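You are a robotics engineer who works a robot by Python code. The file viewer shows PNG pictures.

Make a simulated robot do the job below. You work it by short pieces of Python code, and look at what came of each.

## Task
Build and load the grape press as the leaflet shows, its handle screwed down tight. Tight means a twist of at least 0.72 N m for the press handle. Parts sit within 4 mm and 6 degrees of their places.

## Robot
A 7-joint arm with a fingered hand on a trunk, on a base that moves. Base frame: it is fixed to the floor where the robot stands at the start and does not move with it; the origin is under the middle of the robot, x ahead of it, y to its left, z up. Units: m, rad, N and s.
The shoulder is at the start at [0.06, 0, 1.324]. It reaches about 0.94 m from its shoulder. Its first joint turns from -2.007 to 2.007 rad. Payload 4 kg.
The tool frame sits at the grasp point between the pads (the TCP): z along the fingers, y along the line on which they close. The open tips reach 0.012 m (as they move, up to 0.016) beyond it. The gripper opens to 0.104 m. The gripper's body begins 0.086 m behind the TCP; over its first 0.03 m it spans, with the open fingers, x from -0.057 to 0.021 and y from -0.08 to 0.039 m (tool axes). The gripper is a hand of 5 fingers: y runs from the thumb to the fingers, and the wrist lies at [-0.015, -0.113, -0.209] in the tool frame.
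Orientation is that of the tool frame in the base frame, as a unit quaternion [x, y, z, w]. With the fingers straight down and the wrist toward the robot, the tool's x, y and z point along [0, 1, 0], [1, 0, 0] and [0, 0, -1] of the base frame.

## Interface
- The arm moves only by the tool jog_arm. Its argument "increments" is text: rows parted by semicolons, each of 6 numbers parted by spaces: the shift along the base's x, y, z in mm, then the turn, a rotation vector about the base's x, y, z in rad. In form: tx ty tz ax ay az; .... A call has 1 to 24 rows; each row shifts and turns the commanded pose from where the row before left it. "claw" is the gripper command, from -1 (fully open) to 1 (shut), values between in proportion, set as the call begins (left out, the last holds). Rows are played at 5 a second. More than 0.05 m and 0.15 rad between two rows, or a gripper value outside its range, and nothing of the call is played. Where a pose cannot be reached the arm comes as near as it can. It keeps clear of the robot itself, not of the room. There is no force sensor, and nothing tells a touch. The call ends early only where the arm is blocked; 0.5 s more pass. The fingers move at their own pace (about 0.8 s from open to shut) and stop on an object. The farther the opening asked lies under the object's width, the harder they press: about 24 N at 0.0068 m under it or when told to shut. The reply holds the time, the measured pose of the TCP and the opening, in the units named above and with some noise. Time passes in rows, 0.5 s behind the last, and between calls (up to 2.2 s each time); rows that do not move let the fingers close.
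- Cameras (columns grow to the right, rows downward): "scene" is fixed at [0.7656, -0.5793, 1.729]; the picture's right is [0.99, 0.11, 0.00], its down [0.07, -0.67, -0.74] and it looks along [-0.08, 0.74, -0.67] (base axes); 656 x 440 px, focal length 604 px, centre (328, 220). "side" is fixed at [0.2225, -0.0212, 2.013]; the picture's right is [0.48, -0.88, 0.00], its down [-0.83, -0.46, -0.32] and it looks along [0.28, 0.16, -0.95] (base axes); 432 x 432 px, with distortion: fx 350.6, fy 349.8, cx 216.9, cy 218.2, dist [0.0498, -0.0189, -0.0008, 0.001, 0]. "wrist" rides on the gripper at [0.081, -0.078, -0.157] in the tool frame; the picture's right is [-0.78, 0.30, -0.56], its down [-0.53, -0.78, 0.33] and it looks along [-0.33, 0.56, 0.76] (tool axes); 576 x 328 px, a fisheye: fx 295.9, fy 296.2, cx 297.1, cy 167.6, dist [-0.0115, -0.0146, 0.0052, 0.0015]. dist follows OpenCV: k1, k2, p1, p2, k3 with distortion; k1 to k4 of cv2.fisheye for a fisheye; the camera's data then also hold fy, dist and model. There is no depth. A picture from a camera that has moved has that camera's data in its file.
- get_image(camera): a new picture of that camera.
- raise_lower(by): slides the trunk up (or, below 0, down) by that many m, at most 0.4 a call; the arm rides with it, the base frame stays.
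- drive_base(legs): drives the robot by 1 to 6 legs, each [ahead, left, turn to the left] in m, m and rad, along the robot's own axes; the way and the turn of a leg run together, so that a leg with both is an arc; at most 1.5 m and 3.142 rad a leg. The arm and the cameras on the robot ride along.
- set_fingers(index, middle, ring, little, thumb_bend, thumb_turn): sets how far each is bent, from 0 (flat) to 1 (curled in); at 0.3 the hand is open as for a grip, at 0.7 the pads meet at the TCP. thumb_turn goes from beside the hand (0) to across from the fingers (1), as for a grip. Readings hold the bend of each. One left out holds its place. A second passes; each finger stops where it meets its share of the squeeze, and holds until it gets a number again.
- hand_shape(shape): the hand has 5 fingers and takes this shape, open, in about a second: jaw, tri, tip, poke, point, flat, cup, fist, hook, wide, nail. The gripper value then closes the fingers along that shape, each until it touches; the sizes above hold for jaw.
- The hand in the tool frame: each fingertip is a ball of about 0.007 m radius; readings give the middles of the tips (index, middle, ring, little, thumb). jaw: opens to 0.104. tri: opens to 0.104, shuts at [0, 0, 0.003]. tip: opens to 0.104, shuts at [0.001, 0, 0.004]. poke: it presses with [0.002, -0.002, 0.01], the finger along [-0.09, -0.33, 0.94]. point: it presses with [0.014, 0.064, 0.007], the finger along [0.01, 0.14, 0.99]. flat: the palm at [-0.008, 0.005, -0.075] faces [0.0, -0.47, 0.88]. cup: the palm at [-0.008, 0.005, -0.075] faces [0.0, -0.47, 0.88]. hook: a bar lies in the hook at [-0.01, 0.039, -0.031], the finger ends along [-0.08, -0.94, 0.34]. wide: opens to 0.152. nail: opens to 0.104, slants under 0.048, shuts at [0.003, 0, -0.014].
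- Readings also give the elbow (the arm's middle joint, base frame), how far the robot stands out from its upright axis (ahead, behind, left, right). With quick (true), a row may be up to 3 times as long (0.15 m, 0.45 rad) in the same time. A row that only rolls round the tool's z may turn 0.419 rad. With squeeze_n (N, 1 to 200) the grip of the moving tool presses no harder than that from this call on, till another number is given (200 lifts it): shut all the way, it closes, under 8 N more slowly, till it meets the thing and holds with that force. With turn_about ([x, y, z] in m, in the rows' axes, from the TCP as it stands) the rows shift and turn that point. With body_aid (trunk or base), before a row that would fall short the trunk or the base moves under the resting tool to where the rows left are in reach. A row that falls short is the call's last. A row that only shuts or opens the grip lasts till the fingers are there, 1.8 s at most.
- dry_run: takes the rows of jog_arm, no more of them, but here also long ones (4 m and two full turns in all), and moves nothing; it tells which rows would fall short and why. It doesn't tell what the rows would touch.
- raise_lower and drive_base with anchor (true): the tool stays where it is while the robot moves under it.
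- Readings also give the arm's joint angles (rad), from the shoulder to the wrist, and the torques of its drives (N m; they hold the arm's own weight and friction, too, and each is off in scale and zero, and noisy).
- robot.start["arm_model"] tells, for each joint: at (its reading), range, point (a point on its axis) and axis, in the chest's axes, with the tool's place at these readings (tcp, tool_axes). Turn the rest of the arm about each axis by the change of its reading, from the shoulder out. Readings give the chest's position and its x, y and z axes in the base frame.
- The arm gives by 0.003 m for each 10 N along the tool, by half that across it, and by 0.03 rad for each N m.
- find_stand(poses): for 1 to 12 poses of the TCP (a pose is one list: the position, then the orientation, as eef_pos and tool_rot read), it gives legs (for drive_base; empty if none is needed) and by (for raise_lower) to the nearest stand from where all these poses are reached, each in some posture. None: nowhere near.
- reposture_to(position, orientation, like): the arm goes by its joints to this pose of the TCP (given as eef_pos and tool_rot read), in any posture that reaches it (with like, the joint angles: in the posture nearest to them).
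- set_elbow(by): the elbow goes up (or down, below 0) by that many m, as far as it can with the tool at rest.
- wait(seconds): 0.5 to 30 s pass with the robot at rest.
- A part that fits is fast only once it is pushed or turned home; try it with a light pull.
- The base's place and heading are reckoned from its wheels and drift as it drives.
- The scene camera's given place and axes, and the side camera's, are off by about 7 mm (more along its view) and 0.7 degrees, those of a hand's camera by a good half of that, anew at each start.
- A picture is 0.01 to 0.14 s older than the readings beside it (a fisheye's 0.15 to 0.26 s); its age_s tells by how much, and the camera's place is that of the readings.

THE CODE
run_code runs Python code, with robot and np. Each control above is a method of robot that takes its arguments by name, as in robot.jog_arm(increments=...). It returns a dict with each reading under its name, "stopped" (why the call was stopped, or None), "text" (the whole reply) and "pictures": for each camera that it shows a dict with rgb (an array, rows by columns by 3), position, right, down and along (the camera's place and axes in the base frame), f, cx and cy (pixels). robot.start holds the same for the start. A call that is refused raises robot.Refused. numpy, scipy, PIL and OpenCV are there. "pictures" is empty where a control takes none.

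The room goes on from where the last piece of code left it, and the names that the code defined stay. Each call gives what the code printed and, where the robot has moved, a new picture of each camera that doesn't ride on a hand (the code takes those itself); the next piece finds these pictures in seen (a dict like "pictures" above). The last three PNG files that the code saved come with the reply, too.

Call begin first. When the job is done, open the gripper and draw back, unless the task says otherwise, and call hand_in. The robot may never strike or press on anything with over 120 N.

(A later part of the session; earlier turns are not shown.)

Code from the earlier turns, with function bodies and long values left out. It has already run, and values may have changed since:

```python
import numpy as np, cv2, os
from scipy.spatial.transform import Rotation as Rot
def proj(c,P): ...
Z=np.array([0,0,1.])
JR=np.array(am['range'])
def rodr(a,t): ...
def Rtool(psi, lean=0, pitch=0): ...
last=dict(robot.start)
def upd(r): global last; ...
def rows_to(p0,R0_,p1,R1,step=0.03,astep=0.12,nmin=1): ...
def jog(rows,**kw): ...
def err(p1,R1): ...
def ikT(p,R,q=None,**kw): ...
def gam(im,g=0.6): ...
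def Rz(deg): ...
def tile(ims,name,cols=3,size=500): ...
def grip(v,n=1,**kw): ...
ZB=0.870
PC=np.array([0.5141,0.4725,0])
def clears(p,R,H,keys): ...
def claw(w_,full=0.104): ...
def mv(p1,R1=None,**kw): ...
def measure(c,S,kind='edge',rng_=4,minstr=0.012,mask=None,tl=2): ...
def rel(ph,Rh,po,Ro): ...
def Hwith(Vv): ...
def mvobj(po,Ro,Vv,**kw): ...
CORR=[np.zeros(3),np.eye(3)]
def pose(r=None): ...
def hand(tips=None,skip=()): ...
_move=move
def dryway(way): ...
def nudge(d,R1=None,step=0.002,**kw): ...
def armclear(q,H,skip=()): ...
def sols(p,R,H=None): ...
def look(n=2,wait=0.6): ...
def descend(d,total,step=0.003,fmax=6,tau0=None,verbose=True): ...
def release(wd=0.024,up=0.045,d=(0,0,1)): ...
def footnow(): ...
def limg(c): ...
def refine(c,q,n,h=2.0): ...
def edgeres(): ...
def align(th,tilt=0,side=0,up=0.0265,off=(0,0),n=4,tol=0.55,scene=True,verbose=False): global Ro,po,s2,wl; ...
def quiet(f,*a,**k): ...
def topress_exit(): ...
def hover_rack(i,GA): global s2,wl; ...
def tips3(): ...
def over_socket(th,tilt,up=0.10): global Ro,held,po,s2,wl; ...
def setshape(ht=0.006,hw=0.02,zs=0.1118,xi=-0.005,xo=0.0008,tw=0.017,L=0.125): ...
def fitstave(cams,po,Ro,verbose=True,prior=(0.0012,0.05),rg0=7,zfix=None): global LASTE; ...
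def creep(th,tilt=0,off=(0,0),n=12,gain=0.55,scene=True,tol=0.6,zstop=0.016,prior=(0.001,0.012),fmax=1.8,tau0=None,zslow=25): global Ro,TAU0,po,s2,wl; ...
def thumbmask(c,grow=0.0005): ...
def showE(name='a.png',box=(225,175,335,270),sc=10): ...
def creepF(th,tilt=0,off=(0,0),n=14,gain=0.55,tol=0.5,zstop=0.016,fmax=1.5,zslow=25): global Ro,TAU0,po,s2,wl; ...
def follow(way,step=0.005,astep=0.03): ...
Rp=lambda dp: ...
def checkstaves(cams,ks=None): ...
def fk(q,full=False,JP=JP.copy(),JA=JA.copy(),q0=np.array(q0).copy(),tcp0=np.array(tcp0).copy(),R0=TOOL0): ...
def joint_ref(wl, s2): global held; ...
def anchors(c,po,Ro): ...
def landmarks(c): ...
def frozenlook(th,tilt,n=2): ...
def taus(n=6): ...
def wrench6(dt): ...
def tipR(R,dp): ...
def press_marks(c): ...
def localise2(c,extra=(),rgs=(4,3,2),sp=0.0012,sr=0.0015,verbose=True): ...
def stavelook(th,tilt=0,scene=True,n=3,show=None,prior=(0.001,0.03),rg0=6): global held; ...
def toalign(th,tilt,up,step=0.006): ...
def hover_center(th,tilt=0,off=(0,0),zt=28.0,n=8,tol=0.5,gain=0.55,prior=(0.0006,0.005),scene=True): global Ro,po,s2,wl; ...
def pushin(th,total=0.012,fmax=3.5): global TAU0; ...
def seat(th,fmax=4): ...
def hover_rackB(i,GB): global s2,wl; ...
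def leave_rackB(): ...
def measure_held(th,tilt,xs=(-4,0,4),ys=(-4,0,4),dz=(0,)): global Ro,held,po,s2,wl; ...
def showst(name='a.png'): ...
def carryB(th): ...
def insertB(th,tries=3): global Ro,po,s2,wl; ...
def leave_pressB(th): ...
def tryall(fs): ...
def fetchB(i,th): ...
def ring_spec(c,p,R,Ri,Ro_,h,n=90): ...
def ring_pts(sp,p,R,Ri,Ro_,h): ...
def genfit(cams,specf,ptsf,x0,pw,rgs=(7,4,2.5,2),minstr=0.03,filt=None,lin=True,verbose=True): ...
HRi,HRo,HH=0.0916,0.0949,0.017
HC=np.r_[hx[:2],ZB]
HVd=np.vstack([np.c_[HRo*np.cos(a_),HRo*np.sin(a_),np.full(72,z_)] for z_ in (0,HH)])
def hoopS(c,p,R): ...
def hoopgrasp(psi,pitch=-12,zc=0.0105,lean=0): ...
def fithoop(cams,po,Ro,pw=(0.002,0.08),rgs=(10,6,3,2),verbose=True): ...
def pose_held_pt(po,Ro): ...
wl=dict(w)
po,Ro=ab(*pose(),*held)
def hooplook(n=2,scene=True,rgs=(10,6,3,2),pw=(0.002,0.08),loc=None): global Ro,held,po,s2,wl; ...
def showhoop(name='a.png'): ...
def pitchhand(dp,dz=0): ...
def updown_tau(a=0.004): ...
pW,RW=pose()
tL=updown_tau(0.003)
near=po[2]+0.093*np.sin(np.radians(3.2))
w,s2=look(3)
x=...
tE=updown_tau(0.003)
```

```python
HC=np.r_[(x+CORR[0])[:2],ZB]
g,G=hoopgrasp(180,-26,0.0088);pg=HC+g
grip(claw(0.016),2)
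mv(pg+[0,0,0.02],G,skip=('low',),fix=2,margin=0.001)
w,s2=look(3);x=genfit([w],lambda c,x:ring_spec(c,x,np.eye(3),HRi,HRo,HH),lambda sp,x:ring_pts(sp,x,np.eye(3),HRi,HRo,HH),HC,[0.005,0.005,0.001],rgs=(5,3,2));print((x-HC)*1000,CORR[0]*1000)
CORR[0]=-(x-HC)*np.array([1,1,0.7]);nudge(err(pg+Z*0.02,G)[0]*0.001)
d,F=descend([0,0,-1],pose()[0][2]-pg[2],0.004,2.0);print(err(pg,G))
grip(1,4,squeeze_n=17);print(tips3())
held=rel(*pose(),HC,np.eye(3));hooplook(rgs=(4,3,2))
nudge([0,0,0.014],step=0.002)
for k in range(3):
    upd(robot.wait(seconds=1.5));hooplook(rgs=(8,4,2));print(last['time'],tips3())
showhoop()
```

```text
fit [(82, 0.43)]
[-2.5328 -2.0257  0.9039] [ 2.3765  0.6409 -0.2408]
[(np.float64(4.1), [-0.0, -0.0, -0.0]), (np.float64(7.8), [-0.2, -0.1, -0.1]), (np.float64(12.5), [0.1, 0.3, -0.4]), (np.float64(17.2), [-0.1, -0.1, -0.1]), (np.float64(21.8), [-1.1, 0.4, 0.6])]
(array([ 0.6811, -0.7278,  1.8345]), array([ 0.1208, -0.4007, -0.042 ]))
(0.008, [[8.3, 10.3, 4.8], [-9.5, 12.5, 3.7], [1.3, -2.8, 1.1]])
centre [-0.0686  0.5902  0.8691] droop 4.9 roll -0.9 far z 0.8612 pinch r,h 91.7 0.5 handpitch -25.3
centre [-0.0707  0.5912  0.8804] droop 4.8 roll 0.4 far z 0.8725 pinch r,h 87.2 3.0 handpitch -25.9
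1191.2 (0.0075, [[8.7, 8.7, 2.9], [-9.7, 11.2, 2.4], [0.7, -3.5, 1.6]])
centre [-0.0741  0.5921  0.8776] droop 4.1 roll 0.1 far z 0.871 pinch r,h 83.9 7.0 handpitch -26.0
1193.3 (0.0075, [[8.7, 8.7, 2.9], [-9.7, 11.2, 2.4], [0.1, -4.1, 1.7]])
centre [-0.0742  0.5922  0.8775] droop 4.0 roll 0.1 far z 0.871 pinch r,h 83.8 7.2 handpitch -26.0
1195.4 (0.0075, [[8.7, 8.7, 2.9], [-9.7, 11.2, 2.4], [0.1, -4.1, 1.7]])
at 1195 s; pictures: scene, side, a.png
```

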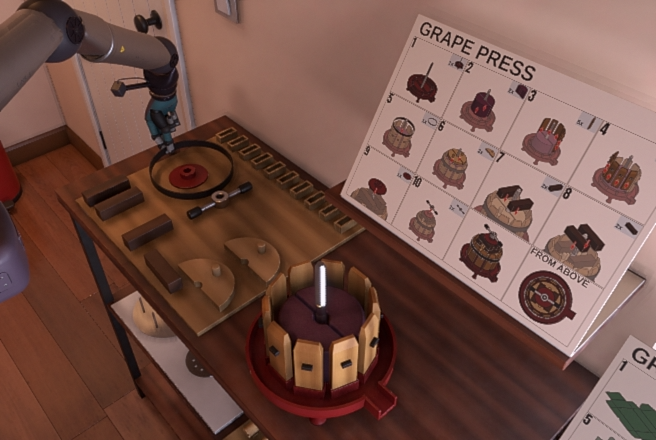

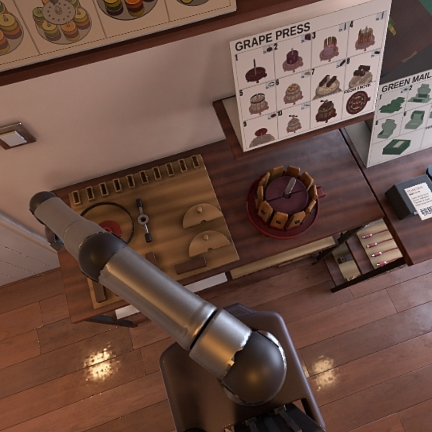

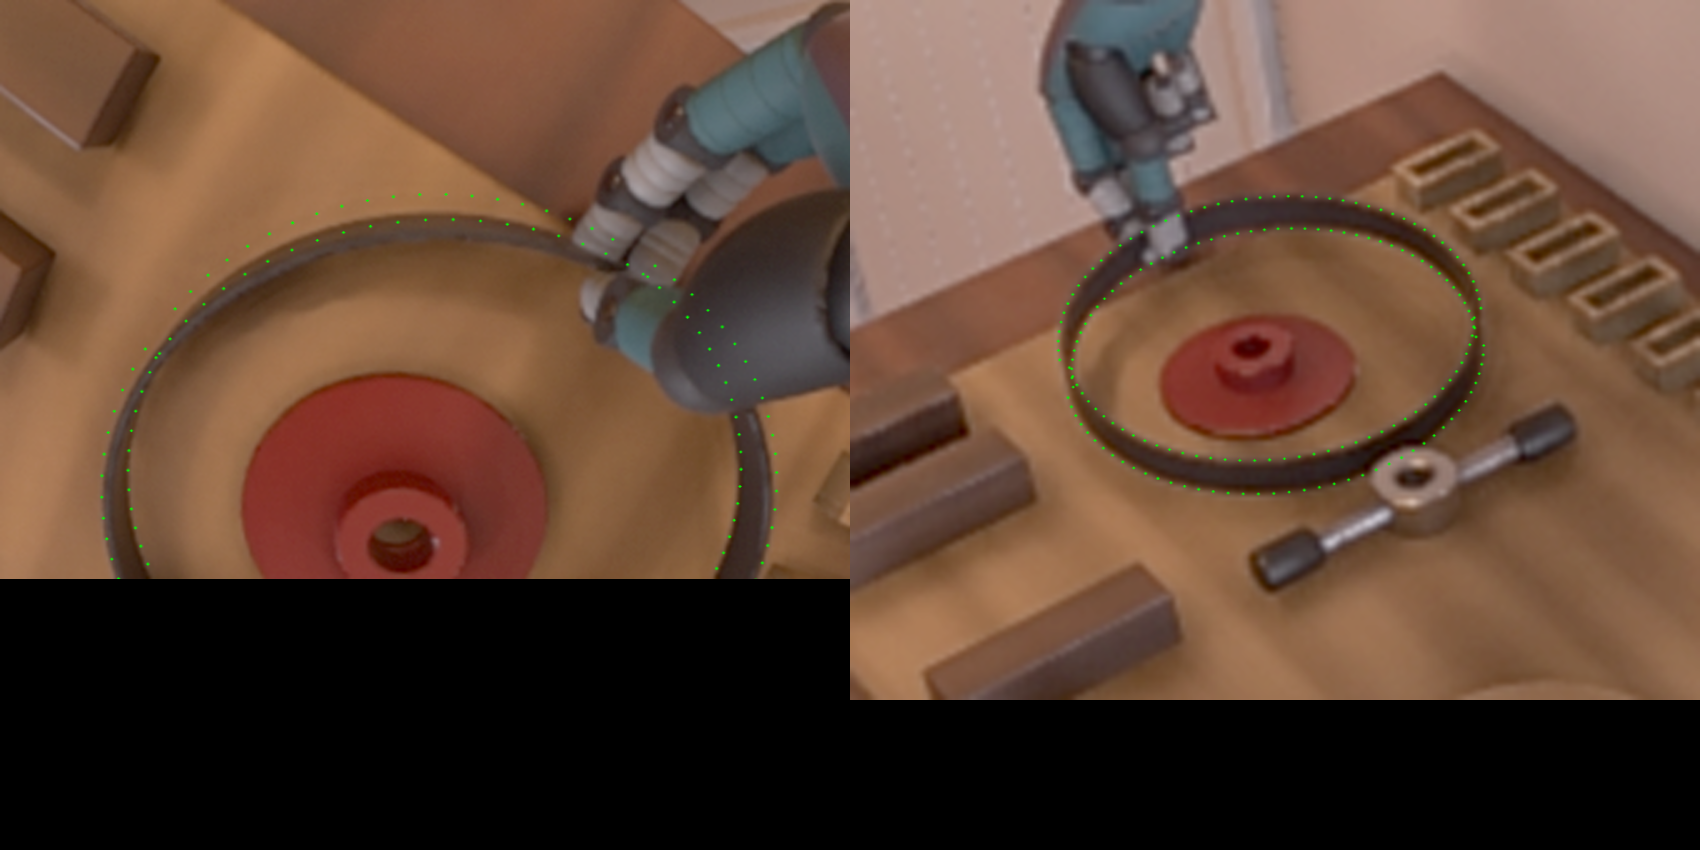

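```python
def refit_hoop():
    global held,po,Ro
    p,R=pose();out=R[:,1]*[1,1,0];out/=np.linalg.norm(out);tg=np.cross(Z,out);best=[]
    for dr in (0,4,8):
      for hh in (0.004,0.009):
        for ro in (0.089,0.093):
            R3=rodr(tg,-np.radians(dr));gp=p+R@[0,0,0.004];p3=gp-R3@(out*ro+Z*hh);h0=held;held=rel(p,R,p3,R3)
            p3,R3=fithoop([wl,s2],p3,R3,(0.003,0.05),(4,3,2),verbose=False);sc=0
            for c in (wl,s2):
                S=hoopS(c,p3,R3);ok,q,n,st=measure(c,S,'edge',1.5,0.03);sc+=(ok*np.exp(-((proj(c,S[:,:3])-q)*n).sum(1)**2)).sum()
            best.append((sc,p3,R3));held=h0
    best.sort(key=lambda a:-a[0]);print([round(b[0]) for b in best]);_,po,Ro=best[0];held=rel(*wl['hand'],po,Ro)
refit_hoop();hooplook(rgs=(3,2))
for k in range(3):
    pitchhand(-3);hooplook(rgs=(7,4,2));print(tips3())
showhoop()
```

```text
[167, 167, 166, 164, 157, 154, 153, 128, 126, 121, 104, 84]
centre [-0.069   0.5902  0.882 ] droop 4.1 roll 0.1 far z 0.8754 pinch r,h 88.7 2.2 handpitch -26.0
centre [-0.072   0.5945  0.8794] droop 4.0 roll -1.6 far z 0.8728 pinch r,h 86.9 7.0 handpitch -28.6
(0.0064, [[8.4, 7.2, 2.8], [-9.4, 11.0, 3.2], [-0.7, -4.0, 1.6]])
centre [-0.0722  0.5967  0.8786] droop 4.2 roll -0.4 far z 0.8717 pinch r,h 85.9 7.2 handpitch -31.9
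(0.006, [[8.6, 7.7, 3.5], [-8.8, 12.2, 2.5], [-0.3, -4.1, 1.3]])
centre [-0.0717  0.5954  0.8818] droop 3.3 roll 0.4 far z 0.8764 pinch r,h 87.4 5.7 handpitch -34.8
(0.0071, [[9.3, 9.1, 2.9], [-9.0, 11.6, 3.0], [1.5, -4.4, 2.5]])
at 1202 s; pictures: scene, side, a.png
```

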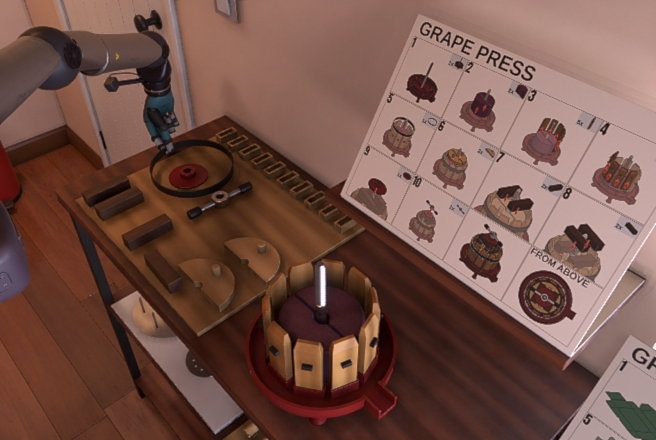

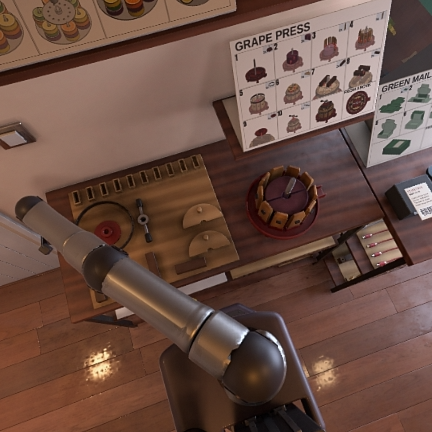

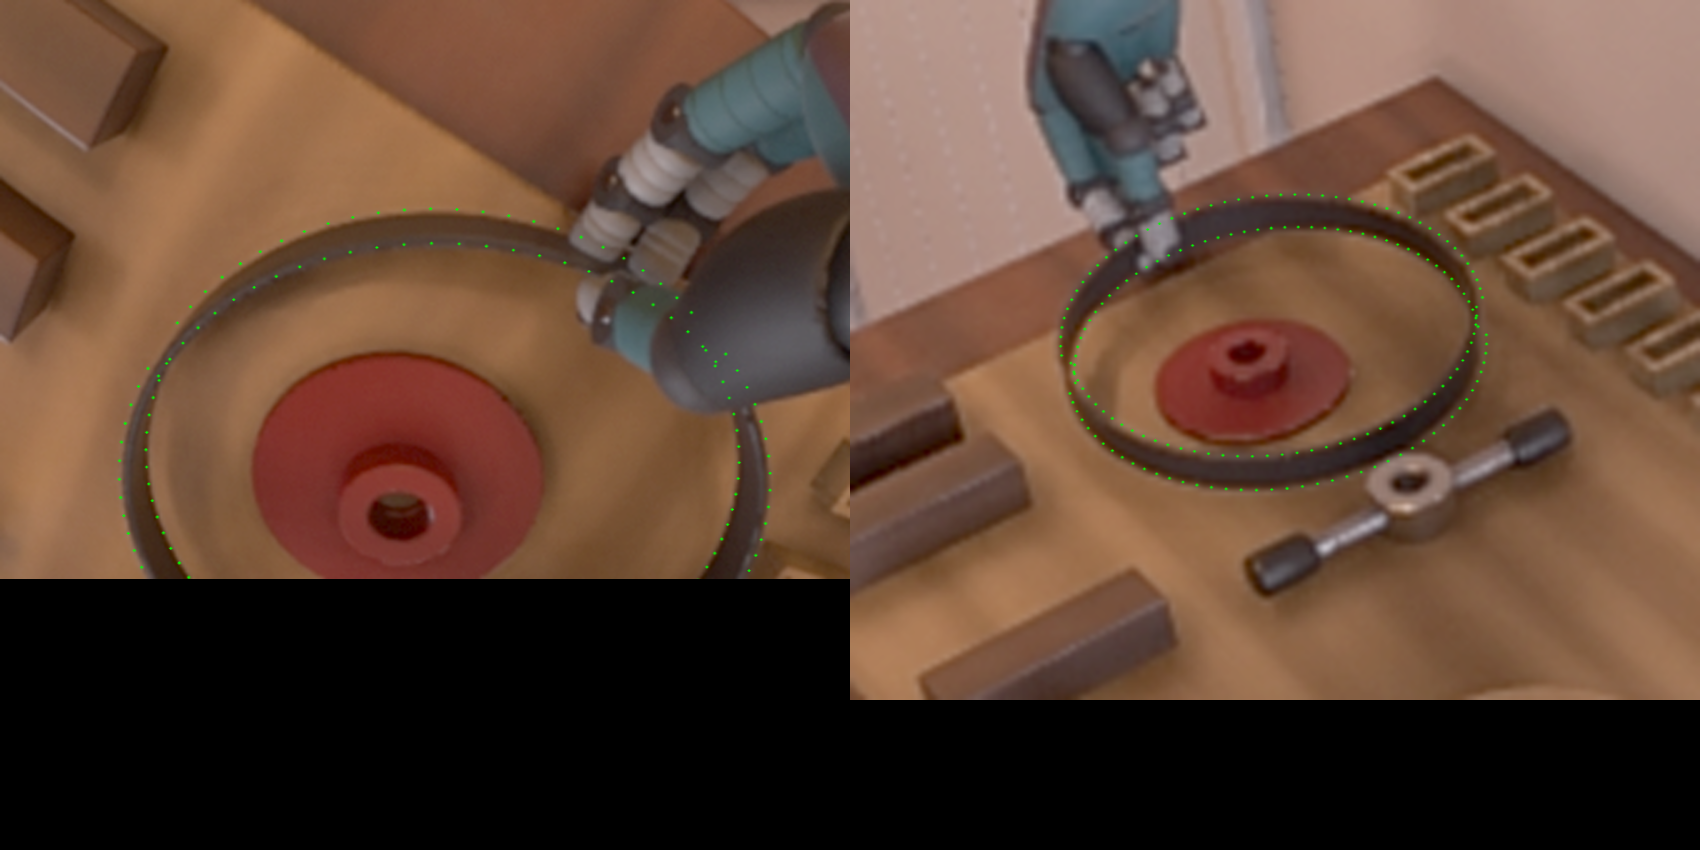

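```python
jog([np.zeros(6)]*2,squeeze_n=19);hooplook(rgs=(7,4,2));print(tips3())
nudge([0,0,0.010],step=0.002)
for k in range(5):
    upd(robot.wait(seconds=1.5));hooplook(rgs=(7,4,2));print(last['time'],tips3())
print(np.round(last['joint angles'],2))
c=proj(s2,pose()[0][None])[0].astype(int)
tile([gam(wl['rgb'][180:270,230:320],0.6),gam(s2['rgb'][c[1]-25:c[1]+25,c[0]-25:c[0]+25],0.6)],'b.png',2,700);showhoop()
```

```text
centre [-0.072   0.5951  0.8844] droop 1.7 roll 1.2 far z 0.8818 pinch r,h 86.8 5.5 handpitch -34.8
(0.0064, [[7.8, 8.9, 3.6], [-8.3, 12.2, 3.2], [1.2, -3.6, 1.1]])
centre [-0.0713  0.5948  0.8949] droop 1.5 roll 0.3 far z 0.8925 pinch r,h 86.9 5.1 handpitch -34.8
1206.7 (0.006, [[7.8, 8.9, 3.6], [-8.3, 12.2, 3.2], [0.1, -3.4, 0.8]])
centre [-0.0711  0.5952  0.8951] droop 1.3 roll 0.9 far z 0.893 pinch r,h 87.0 5.2 handpitch -34.8
1208.8 (0.0062, [[8.3, 9.4, 2.3], [-10.3, 10.5, 2.9], [0.1, -3.4, 0.8]])
centre [-0.0711  0.5946  0.8955] droop 1.2 roll 1.8 far z 0.8935 pinch r,h 86.9 5.2 handpitch -34.8
1210.9 (0.0063, [[9.1, 8.6, 2.9], [-10.3, 10.5, 2.9], [0.5, -3.3, 1.2]])
centre [-0.0711  0.5944  0.8954] droop 1.2 roll 1.8 far z 0.8935 pinch r,h 87.0 5.2 handpitch -34.8
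1213.0 (0.0063, [[9.1, 8.6, 2.9], [-10.3, 10.5, 2.9], [0.5, -3.3, 1.2]])
centre [-0.0713  0.5938  0.8956] droop 1.0 roll 0.7 far z 0.894 pinch r,h 86.8 5.2 handpitch -34.8
1215.1 (0.0068, [[8.9, 8.6, 2.8], [-10.3, 10.5, 2.9], [0.4, -3.7, 1.5]])
[-0.68  1.66 -0.18  0.34  0.23  1.12 -0.96]
at 1215 s; pictures: scene, side, b.png, a.png
```

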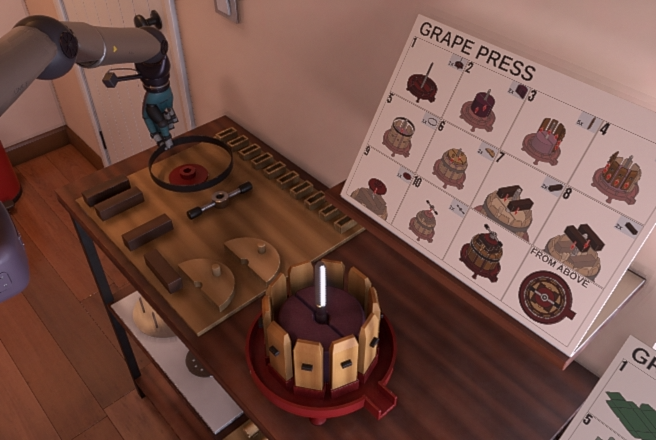

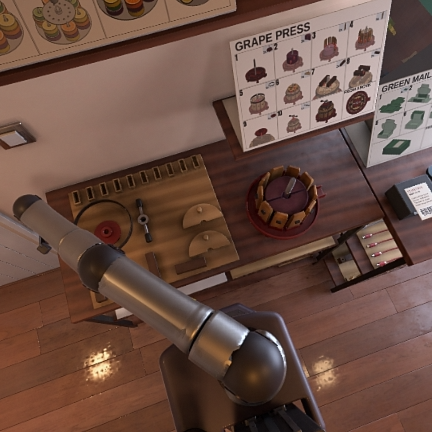

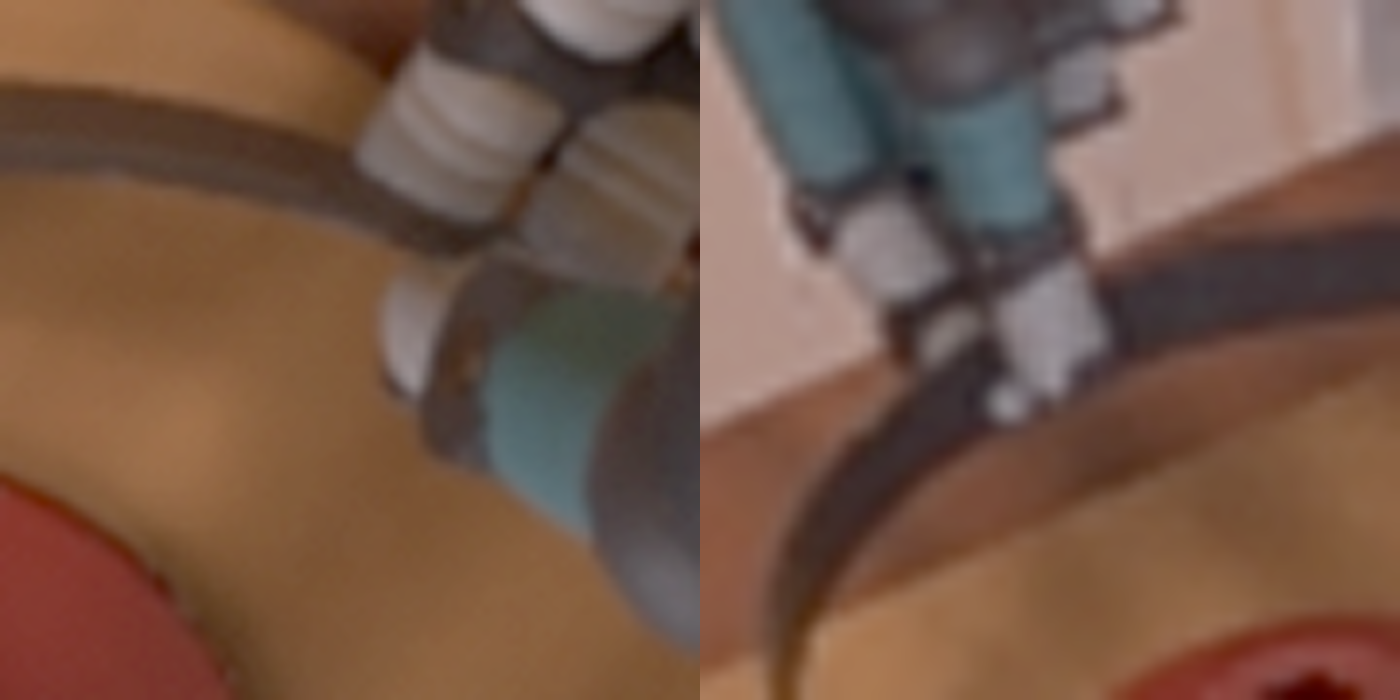

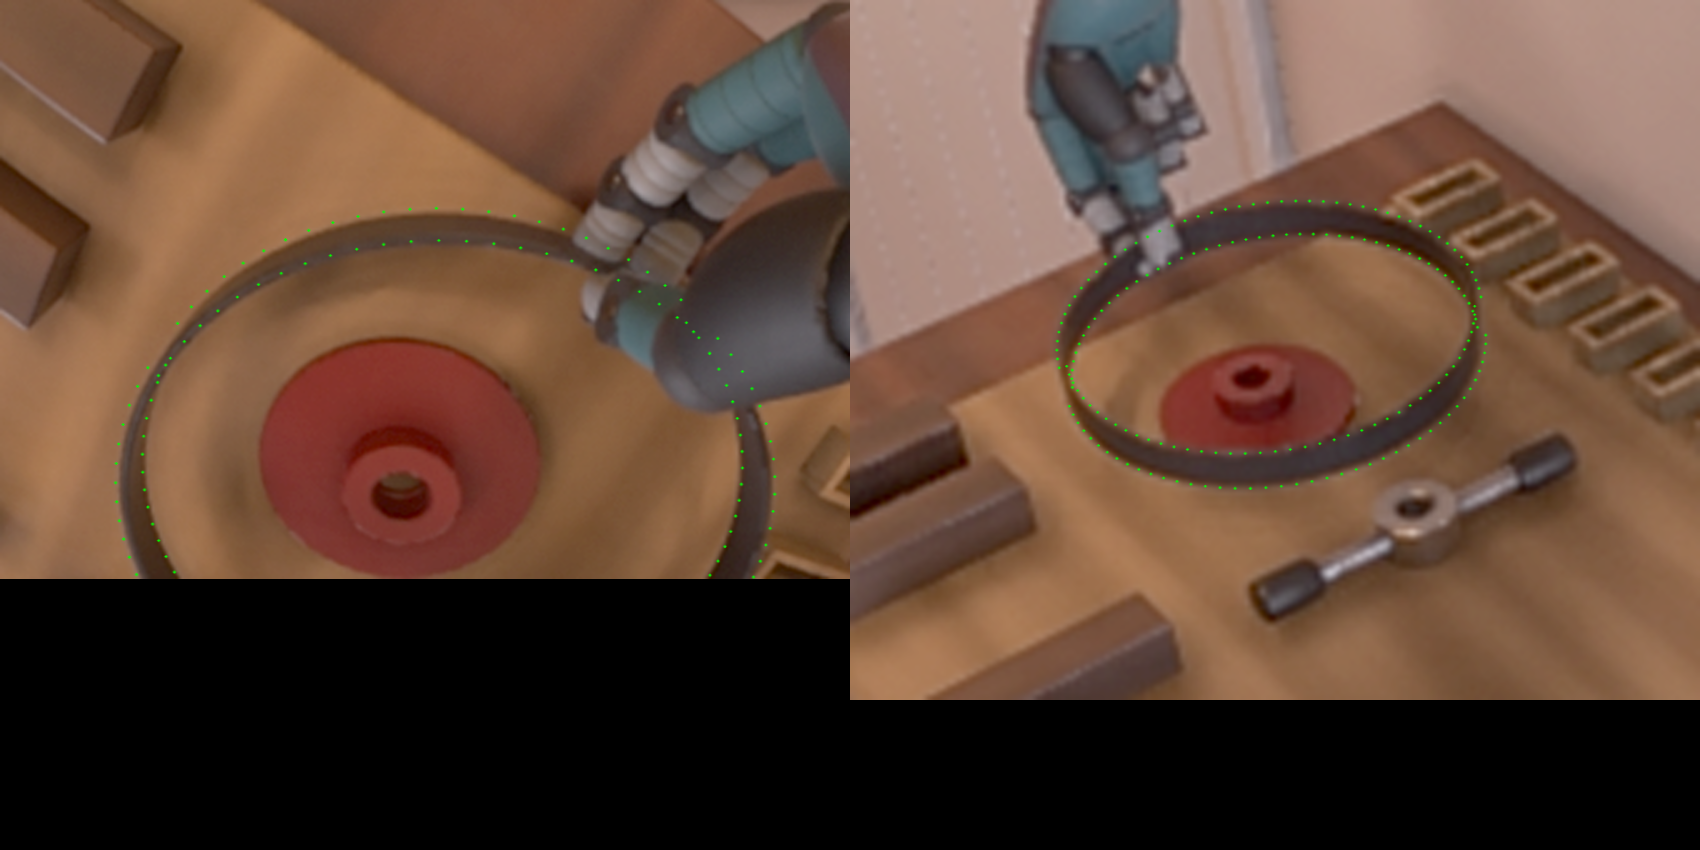

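```python
import inspect
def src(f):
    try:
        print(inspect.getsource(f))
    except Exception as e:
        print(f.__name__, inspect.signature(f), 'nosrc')
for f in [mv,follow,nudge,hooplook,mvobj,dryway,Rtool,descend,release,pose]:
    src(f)
print(pose())
print({k:(v if not hasattr(v,'shape') or v.size<20 else v.shape) for k,v in (held.items() if isinstance(held,dict) else [])})
print(type(held))
```

```text
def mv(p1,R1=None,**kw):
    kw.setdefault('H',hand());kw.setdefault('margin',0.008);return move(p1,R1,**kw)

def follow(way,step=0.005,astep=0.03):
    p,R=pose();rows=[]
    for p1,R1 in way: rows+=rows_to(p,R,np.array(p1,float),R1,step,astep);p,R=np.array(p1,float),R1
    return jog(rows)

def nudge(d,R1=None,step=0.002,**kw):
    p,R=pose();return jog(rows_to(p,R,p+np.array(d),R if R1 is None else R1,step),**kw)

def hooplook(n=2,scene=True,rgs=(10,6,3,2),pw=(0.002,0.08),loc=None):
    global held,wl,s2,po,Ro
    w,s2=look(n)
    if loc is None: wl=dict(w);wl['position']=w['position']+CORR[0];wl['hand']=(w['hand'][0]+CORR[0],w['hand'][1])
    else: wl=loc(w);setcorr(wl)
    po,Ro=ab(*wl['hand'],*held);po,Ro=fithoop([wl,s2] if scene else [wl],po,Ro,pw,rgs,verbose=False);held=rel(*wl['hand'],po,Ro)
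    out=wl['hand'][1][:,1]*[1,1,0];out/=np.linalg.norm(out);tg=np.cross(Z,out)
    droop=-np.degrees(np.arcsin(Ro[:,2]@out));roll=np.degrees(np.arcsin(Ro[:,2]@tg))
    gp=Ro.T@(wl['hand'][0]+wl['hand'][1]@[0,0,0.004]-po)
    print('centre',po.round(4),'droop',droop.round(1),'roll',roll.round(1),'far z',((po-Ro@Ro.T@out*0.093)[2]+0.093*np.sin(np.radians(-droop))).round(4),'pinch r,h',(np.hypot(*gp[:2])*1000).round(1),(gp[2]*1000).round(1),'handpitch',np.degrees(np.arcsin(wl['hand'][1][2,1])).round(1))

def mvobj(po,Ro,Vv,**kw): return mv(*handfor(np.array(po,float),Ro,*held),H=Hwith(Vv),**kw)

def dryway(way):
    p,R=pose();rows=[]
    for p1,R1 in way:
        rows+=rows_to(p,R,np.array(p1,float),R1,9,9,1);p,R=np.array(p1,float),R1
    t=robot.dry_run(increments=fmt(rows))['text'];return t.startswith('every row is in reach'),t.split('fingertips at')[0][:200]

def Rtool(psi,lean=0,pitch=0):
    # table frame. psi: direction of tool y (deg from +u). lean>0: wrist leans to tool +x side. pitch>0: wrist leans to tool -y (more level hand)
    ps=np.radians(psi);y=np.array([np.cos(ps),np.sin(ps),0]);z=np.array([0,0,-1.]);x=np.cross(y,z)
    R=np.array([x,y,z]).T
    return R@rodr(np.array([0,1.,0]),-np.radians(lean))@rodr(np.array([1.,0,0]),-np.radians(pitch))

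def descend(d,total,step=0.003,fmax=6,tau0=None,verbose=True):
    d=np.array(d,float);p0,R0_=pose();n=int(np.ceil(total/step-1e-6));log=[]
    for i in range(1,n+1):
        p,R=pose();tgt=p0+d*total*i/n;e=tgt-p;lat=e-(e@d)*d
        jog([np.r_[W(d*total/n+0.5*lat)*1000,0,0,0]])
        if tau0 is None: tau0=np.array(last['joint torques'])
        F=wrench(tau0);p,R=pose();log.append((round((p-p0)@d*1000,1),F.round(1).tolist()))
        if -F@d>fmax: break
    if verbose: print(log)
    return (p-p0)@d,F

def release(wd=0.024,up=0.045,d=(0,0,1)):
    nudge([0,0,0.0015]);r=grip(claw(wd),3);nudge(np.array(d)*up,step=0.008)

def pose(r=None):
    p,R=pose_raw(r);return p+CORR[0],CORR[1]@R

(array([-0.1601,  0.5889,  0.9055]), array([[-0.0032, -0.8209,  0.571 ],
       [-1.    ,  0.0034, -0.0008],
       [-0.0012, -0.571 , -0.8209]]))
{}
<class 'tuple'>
at 1215 s; pictures: none, as the robot has not moved
```

```python
hooplook()
showhoop()
```

```text
centre [-0.0713  0.5942  0.8955] droop 1.0 roll 0.6 far z 0.8938 pinch r,h 86.8 5.2 handpitch -34.8
at 1216 s; pictures: scene, side, a.png
```

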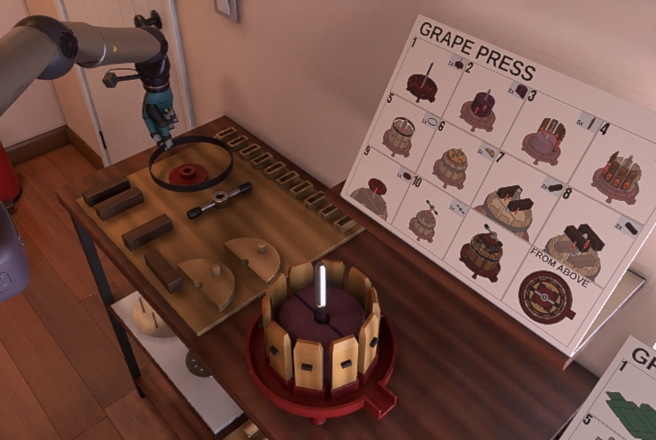

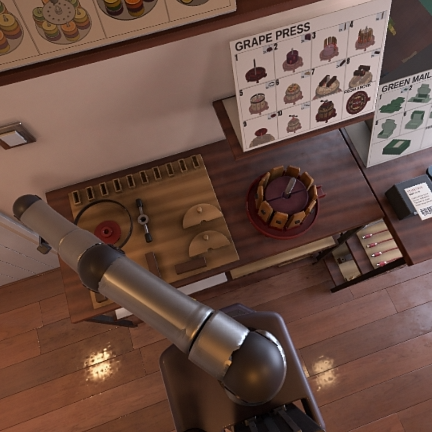

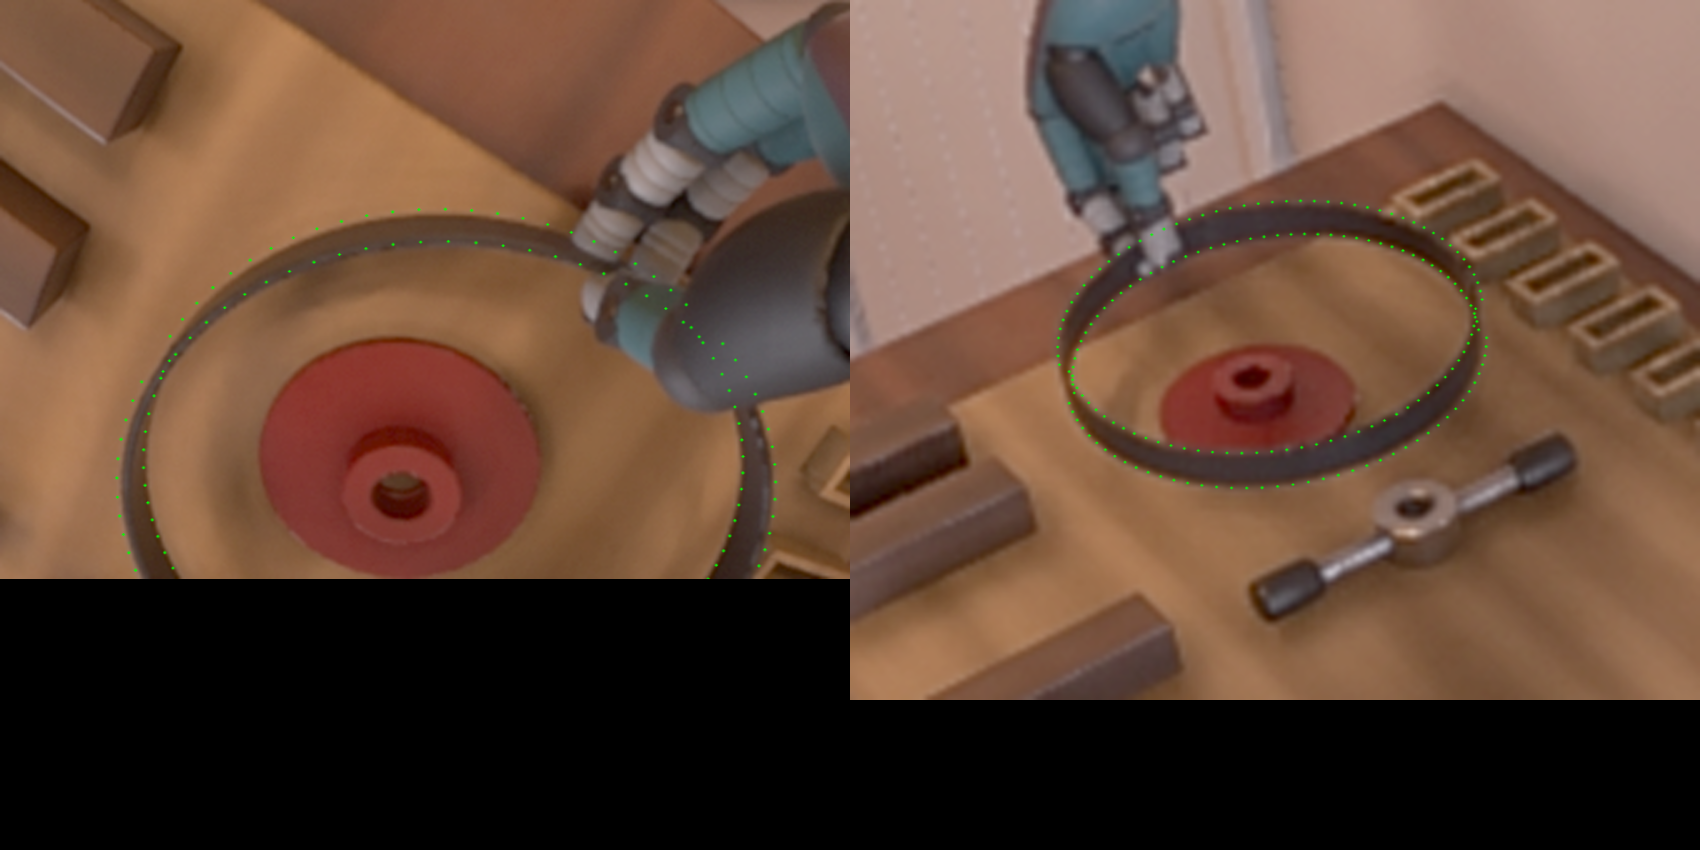

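```python
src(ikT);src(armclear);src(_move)
def hoopat(c,psi):
    # hand pose that has the hoop centre at c, with the present hand tilt, tool y toward psi
    p,R=pose();ps0=np.degrees(np.arctan2(R[1,1],R[0,1]));R1=Rz(psi-ps0)@R
    return np.array(c,float)-R1@held[0],R1
Hh=Hwith(HVd)
for psi in (180,144,108,216,252,288,324,0,36,72):
    for zc in (1.135,1.03):
        ph,Rh=hoopat([PC[0],PC[1],zc],psi)
        s=sols(ph,Rh,hand())
        print(psi,zc,[(round(c,2),q.round(2).tolist()) for c,q in s[:1]],clears(ph,Rh,hand(),['shelf','leaflet','spindle','staves']),clears(ph,Rh,Hh,['shelf','leaflet']))
```

```text
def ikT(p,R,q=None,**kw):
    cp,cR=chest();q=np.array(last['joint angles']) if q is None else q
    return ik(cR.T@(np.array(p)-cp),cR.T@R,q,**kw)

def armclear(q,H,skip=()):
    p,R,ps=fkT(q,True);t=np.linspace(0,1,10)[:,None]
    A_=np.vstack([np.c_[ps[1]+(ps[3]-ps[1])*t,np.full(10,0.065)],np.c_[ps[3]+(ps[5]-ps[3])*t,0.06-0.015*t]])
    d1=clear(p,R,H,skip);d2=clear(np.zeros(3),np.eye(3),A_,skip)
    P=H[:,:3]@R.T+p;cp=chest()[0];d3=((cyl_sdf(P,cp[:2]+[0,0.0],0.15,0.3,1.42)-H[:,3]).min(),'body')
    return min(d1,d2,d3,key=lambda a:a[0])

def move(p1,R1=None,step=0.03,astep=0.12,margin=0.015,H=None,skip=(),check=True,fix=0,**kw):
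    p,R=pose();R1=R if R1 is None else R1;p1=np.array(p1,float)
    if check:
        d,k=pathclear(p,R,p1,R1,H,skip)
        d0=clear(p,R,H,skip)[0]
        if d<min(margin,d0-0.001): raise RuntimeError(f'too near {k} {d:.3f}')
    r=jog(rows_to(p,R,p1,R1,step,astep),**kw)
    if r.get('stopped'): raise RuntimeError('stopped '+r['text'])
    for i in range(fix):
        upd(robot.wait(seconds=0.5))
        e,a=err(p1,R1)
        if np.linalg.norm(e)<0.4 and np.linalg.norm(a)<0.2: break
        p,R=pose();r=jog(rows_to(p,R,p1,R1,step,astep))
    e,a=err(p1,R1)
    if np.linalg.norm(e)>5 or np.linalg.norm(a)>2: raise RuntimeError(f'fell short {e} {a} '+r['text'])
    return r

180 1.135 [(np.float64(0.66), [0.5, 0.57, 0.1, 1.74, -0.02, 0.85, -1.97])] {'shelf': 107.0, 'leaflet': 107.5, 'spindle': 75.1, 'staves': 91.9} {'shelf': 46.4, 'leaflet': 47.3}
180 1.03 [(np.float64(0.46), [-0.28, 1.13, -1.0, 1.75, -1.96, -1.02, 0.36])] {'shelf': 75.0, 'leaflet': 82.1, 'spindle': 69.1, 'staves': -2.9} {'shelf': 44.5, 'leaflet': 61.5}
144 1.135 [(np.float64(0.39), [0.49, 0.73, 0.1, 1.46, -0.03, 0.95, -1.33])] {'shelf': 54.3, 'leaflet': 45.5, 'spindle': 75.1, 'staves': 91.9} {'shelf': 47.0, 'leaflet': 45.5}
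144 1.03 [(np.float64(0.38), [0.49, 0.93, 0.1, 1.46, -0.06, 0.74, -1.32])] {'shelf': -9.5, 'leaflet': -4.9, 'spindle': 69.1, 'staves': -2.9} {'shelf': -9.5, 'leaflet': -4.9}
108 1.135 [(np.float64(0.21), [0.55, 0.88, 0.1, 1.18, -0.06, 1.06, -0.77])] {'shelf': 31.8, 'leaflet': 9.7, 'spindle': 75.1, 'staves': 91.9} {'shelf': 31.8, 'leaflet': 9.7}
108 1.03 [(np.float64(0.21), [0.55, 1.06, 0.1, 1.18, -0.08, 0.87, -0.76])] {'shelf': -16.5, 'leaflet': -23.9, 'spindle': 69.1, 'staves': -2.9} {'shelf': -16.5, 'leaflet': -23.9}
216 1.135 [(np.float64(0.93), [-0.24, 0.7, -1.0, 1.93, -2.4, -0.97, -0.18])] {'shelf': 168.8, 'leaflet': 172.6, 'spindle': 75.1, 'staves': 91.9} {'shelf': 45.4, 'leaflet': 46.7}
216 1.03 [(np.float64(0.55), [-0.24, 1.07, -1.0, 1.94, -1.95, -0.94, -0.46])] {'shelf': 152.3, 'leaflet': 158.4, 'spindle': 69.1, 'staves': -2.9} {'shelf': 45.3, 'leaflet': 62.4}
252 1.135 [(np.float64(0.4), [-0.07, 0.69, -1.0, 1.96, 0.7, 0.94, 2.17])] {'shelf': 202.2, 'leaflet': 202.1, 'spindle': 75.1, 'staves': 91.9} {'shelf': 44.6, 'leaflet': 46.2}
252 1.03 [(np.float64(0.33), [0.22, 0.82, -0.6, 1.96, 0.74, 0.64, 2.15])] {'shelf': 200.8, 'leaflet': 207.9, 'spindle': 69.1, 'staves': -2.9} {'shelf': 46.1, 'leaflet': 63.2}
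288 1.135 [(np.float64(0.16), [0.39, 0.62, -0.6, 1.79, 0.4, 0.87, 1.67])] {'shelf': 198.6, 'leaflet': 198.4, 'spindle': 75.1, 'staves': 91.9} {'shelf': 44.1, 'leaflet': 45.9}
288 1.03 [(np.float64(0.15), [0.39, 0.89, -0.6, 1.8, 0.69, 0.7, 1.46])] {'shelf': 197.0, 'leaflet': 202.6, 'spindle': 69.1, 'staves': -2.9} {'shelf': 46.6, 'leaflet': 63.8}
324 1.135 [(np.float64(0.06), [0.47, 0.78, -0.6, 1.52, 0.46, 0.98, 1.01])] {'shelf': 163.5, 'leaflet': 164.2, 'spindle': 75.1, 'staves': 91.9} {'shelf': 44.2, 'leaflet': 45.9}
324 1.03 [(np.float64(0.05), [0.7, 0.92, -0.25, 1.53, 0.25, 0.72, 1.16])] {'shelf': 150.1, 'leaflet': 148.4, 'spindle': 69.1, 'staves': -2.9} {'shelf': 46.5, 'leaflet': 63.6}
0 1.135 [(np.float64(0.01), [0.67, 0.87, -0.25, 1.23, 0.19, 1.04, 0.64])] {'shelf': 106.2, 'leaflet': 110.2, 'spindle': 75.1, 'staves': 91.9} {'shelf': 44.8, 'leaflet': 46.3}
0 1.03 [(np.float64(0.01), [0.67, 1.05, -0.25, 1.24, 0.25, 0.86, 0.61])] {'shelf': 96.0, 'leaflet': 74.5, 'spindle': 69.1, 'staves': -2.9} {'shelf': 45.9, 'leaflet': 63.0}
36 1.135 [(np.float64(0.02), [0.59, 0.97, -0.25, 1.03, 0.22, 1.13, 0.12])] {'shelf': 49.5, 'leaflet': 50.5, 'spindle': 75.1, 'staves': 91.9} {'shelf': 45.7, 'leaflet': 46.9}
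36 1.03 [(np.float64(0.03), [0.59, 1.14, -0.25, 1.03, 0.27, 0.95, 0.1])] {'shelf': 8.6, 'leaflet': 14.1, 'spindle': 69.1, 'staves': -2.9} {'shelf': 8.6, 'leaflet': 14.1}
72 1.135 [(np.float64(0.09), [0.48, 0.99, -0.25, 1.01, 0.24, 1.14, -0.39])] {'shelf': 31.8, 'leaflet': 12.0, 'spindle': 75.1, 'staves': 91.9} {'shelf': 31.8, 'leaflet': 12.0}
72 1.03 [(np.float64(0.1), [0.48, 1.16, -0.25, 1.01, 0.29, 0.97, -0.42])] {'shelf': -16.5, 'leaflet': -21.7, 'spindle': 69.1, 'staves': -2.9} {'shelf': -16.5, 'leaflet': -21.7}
at 1216 s; pictures: none, as the robot has not moved
```

```python
print(JR)
wayA=[hoopat([-0.06,0.585,0.945],180),hoopat([0.12,0.52,0.96],180),hoopat([0.26,0.48,1.06],180),hoopat([0.33,0.465,1.145],180),hoopat([PC[0],PC[1],1.145],180),hoopat([PC[0],PC[1],1.02],180)]
print(dryway(wayA))
wayB=[hoopat([-0.06,0.585,0.945],180),hoopat([0.08,0.52,0.96],135),hoopat([0.2,0.48,1.0],70),hoopat([0.26,0.46,1.10],20),hoopat([0.3,0.45,1.145],0),hoopat([PC[0],PC[1],1.145],0),hoopat([PC[0],PC[1],1.02],0)]
print(dryway(wayB))
def simway(way,H,n=12):
    q=np.array(last['joint angles']);p,R=pose();o=[]
    for p1,R1 in way:
        dm=(9,'')
        for t in np.linspace(0,1,n+1)[1:]:
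            pt=p+(p1-p)*t;Rt=Rot.from_rotvec(Rot.from_matrix(R1@R.T).as_rotvec()*t).as_matrix()@R
            q=ikT(pt,Rt,q)[0];d=armclear(q,H)
            if d[0]<dm[0]: dm=d
        print(q.round(2),round(dm[0],3),dm[1]);p,R=p1,R1
simway(wayA,Hh);print();simway(wayB,Hh)
```

```text
[[-1.9548  1.9548]
 [-0.3142  2.7053]
 [-2.5656  2.5656]
 [ 0.0349  2.6529]
 [-2.8623  2.8623]
 [-2.0071  2.0071]
 [-3.002   3.002 ]]
(True, 'every row is in reach\n')
(True, 'every row is in reach\n')
[-0.66  1.45 -0.07  0.63  0.12  1.04 -0.97] -0.012 low
[-0.4   1.06  0.05  1.48 -0.01  0.59 -1.13] 0.03 low
[ 0.02  0.7   0.24  1.84 -0.2   0.61 -1.24] 0.052 low
[ 0.44  0.51  0.54  1.9  -0.3   0.82 -1.31] 0.056 shelf
[ 0.95  0.67  0.72  1.73 -0.48  0.94 -1.62] 0.028 spindle
[ 0.88  0.94  0.62  1.74 -0.72  0.72 -1.46] -0.005 staves

[-0.66  1.45 -0.07  0.63  0.12  1.04 -0.97] -0.012 low
[-0.46  1.2  -0.15  1.15  0.22  0.77 -0.53] 0.03 low
[-0.18  1.02 -0.36  1.47  0.47  0.7  -0.02] 0.047 low
[-0.11  0.73 -0.62  1.76  0.53  0.8   0.47] 0.04 shelf
[-0.07  0.6  -0.73  1.84  0.48  0.86  0.69] 0.074 spindle
[ 0.53  0.9  -0.52  1.23  0.42  1.09  0.52] 0.025 spindle
[ 0.61  1.09 -0.36  1.24  0.39  0.86  0.54] -0.005 staves
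at 1216 s; pictures: scene, side
```

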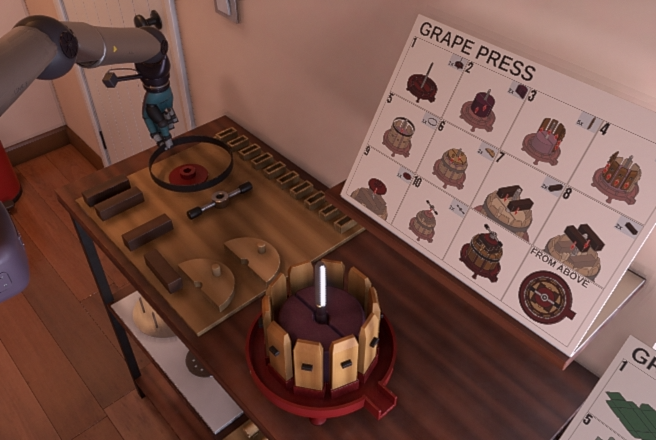

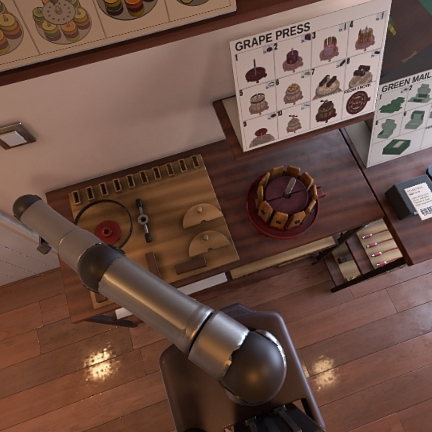

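```python
def smooth(way,vmax=0.008,amax=0.0015,astep=0.03):
    # rows with ramps along a polyline of poses
    p,R=pose();Ps=[p]+[np.array(a,float) for a,b in way];Rs=[R]+[b for a,b in way]
    seg_=[max(np.linalg.norm(Ps[i+1]-Ps[i]),Rot.from_matrix(Rs[i+1]@Rs[i].T).magnitude()*vmax/astep,1e-6) for i in range(len(way))];S_=np.r_[0,np.cumsum(seg_)]
    def at(s):
        i=min(np.searchsorted(S_,s,'right')-1,len(way)-1);t=(s-S_[i])/seg_[i]
        return Ps[i]+(Ps[i+1]-Ps[i])*t,Rot.from_rotvec(Rot.from_matrix(Rs[i+1]@Rs[i].T).as_rotvec()*t).as_matrix()@Rs[i]
    L=S_[-1];n=2
    while True:
        ks=np.arange(n);v=np.minimum(vmax,np.minimum(ks+1,n-ks)*amax)
        if v.sum()>=L: break
        n+=1
    ss=np.r_[0,np.cumsum(v)*L/v.sum()];rows=[]
    for a,b in zip(ss[:-1],ss[1:]):
        (p0,R0_),(p1,R1)=at(a),at(b);rows+=rows_to(p0,R0_,p1,R1,9,9,1)
    return rows
r=jog(smooth([hoopat([-0.07,0.592,0.925],180),hoopat([-0.03,0.57,0.945],180)],0.006,0.001));print(r['stopped'])
hooplook();showhoop()
```

```text
None
centre [-0.0295  0.5694  0.9448] droop 1.2 roll 1.6 far z 0.9428 pinch r,h 85.4 4.6 handpitch -34.7
at 1222 s; pictures: scene, side, a.png
```

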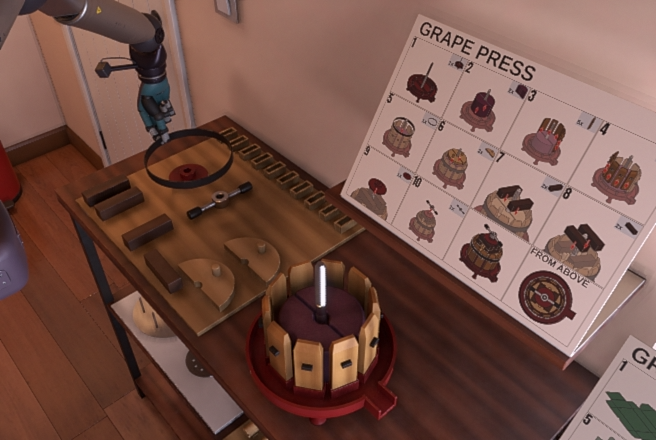

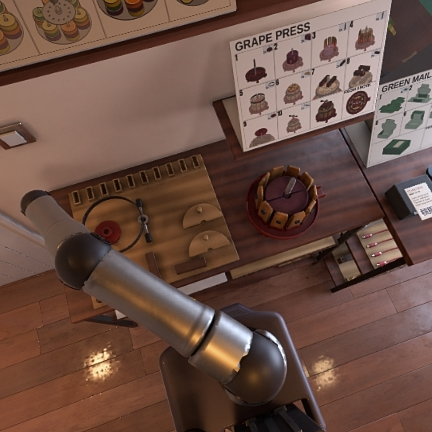

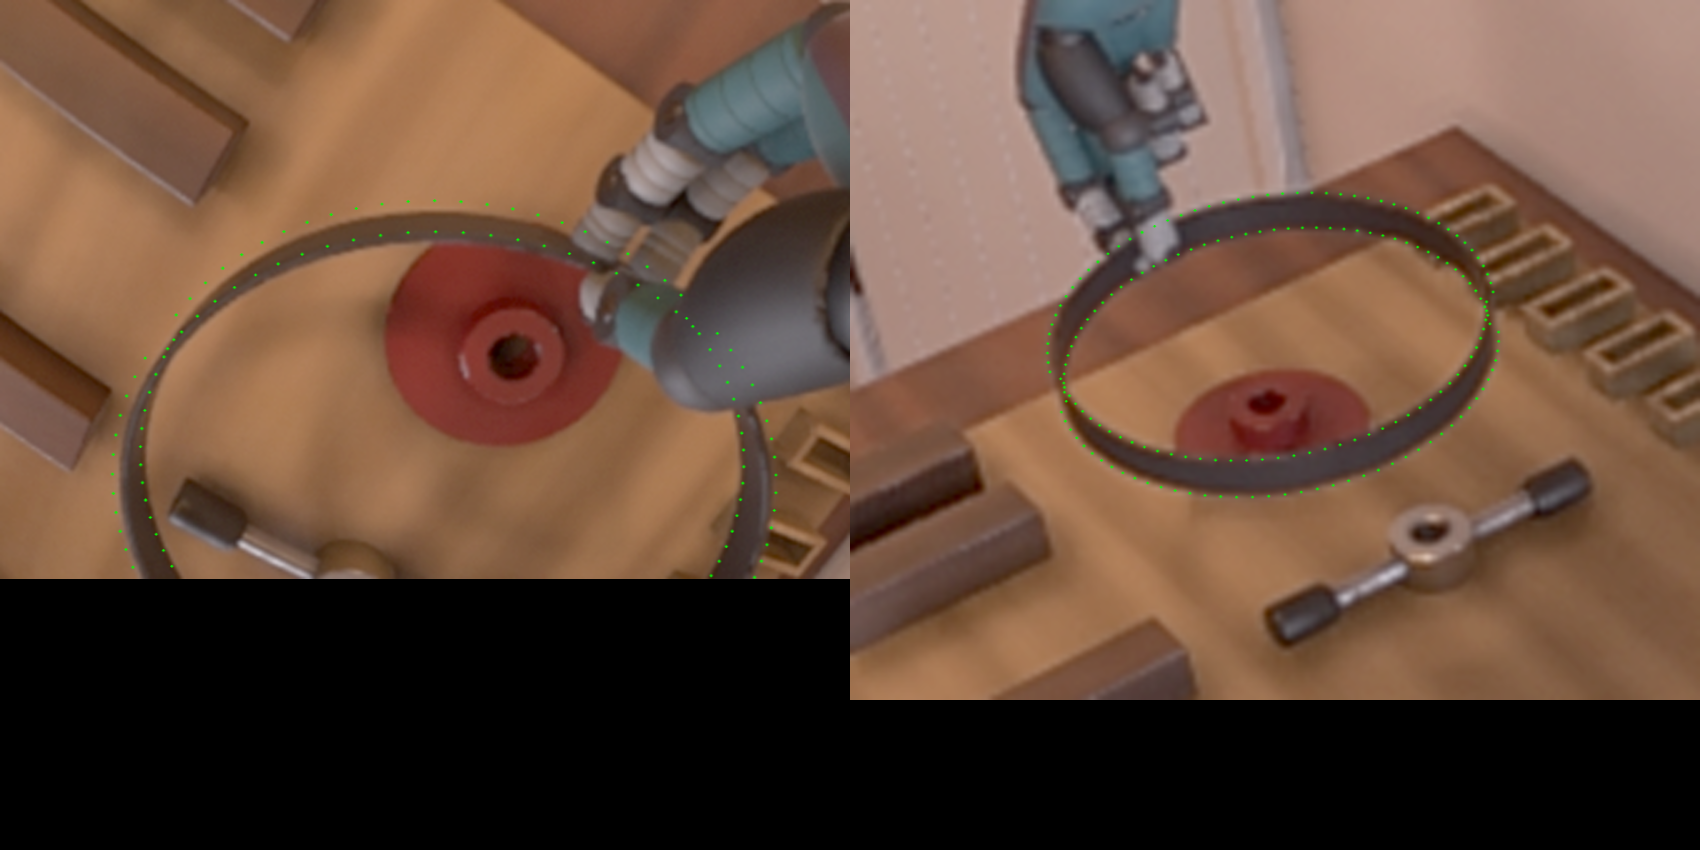

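```python
wref=wl
r=jog(smooth([hoopat([0.12,0.52,0.95],180),hoopat([0.22,0.49,0.97],180)],0.012,0.0015));print(r['stopped'])
hooplook(scene=False);showhoop();print(np.round(last['joint angles'],2))
```

```text
None
centre [0.222  0.495  0.9709] droop -0.4 roll -0.8 far z 0.9715 pinch r,h 88.1 6.9 handpitch -34.7
[-0.35  0.94 -0.11  1.73  0.28  0.48 -1.53]
at 1229 s; pictures: scene, side, a.png
```

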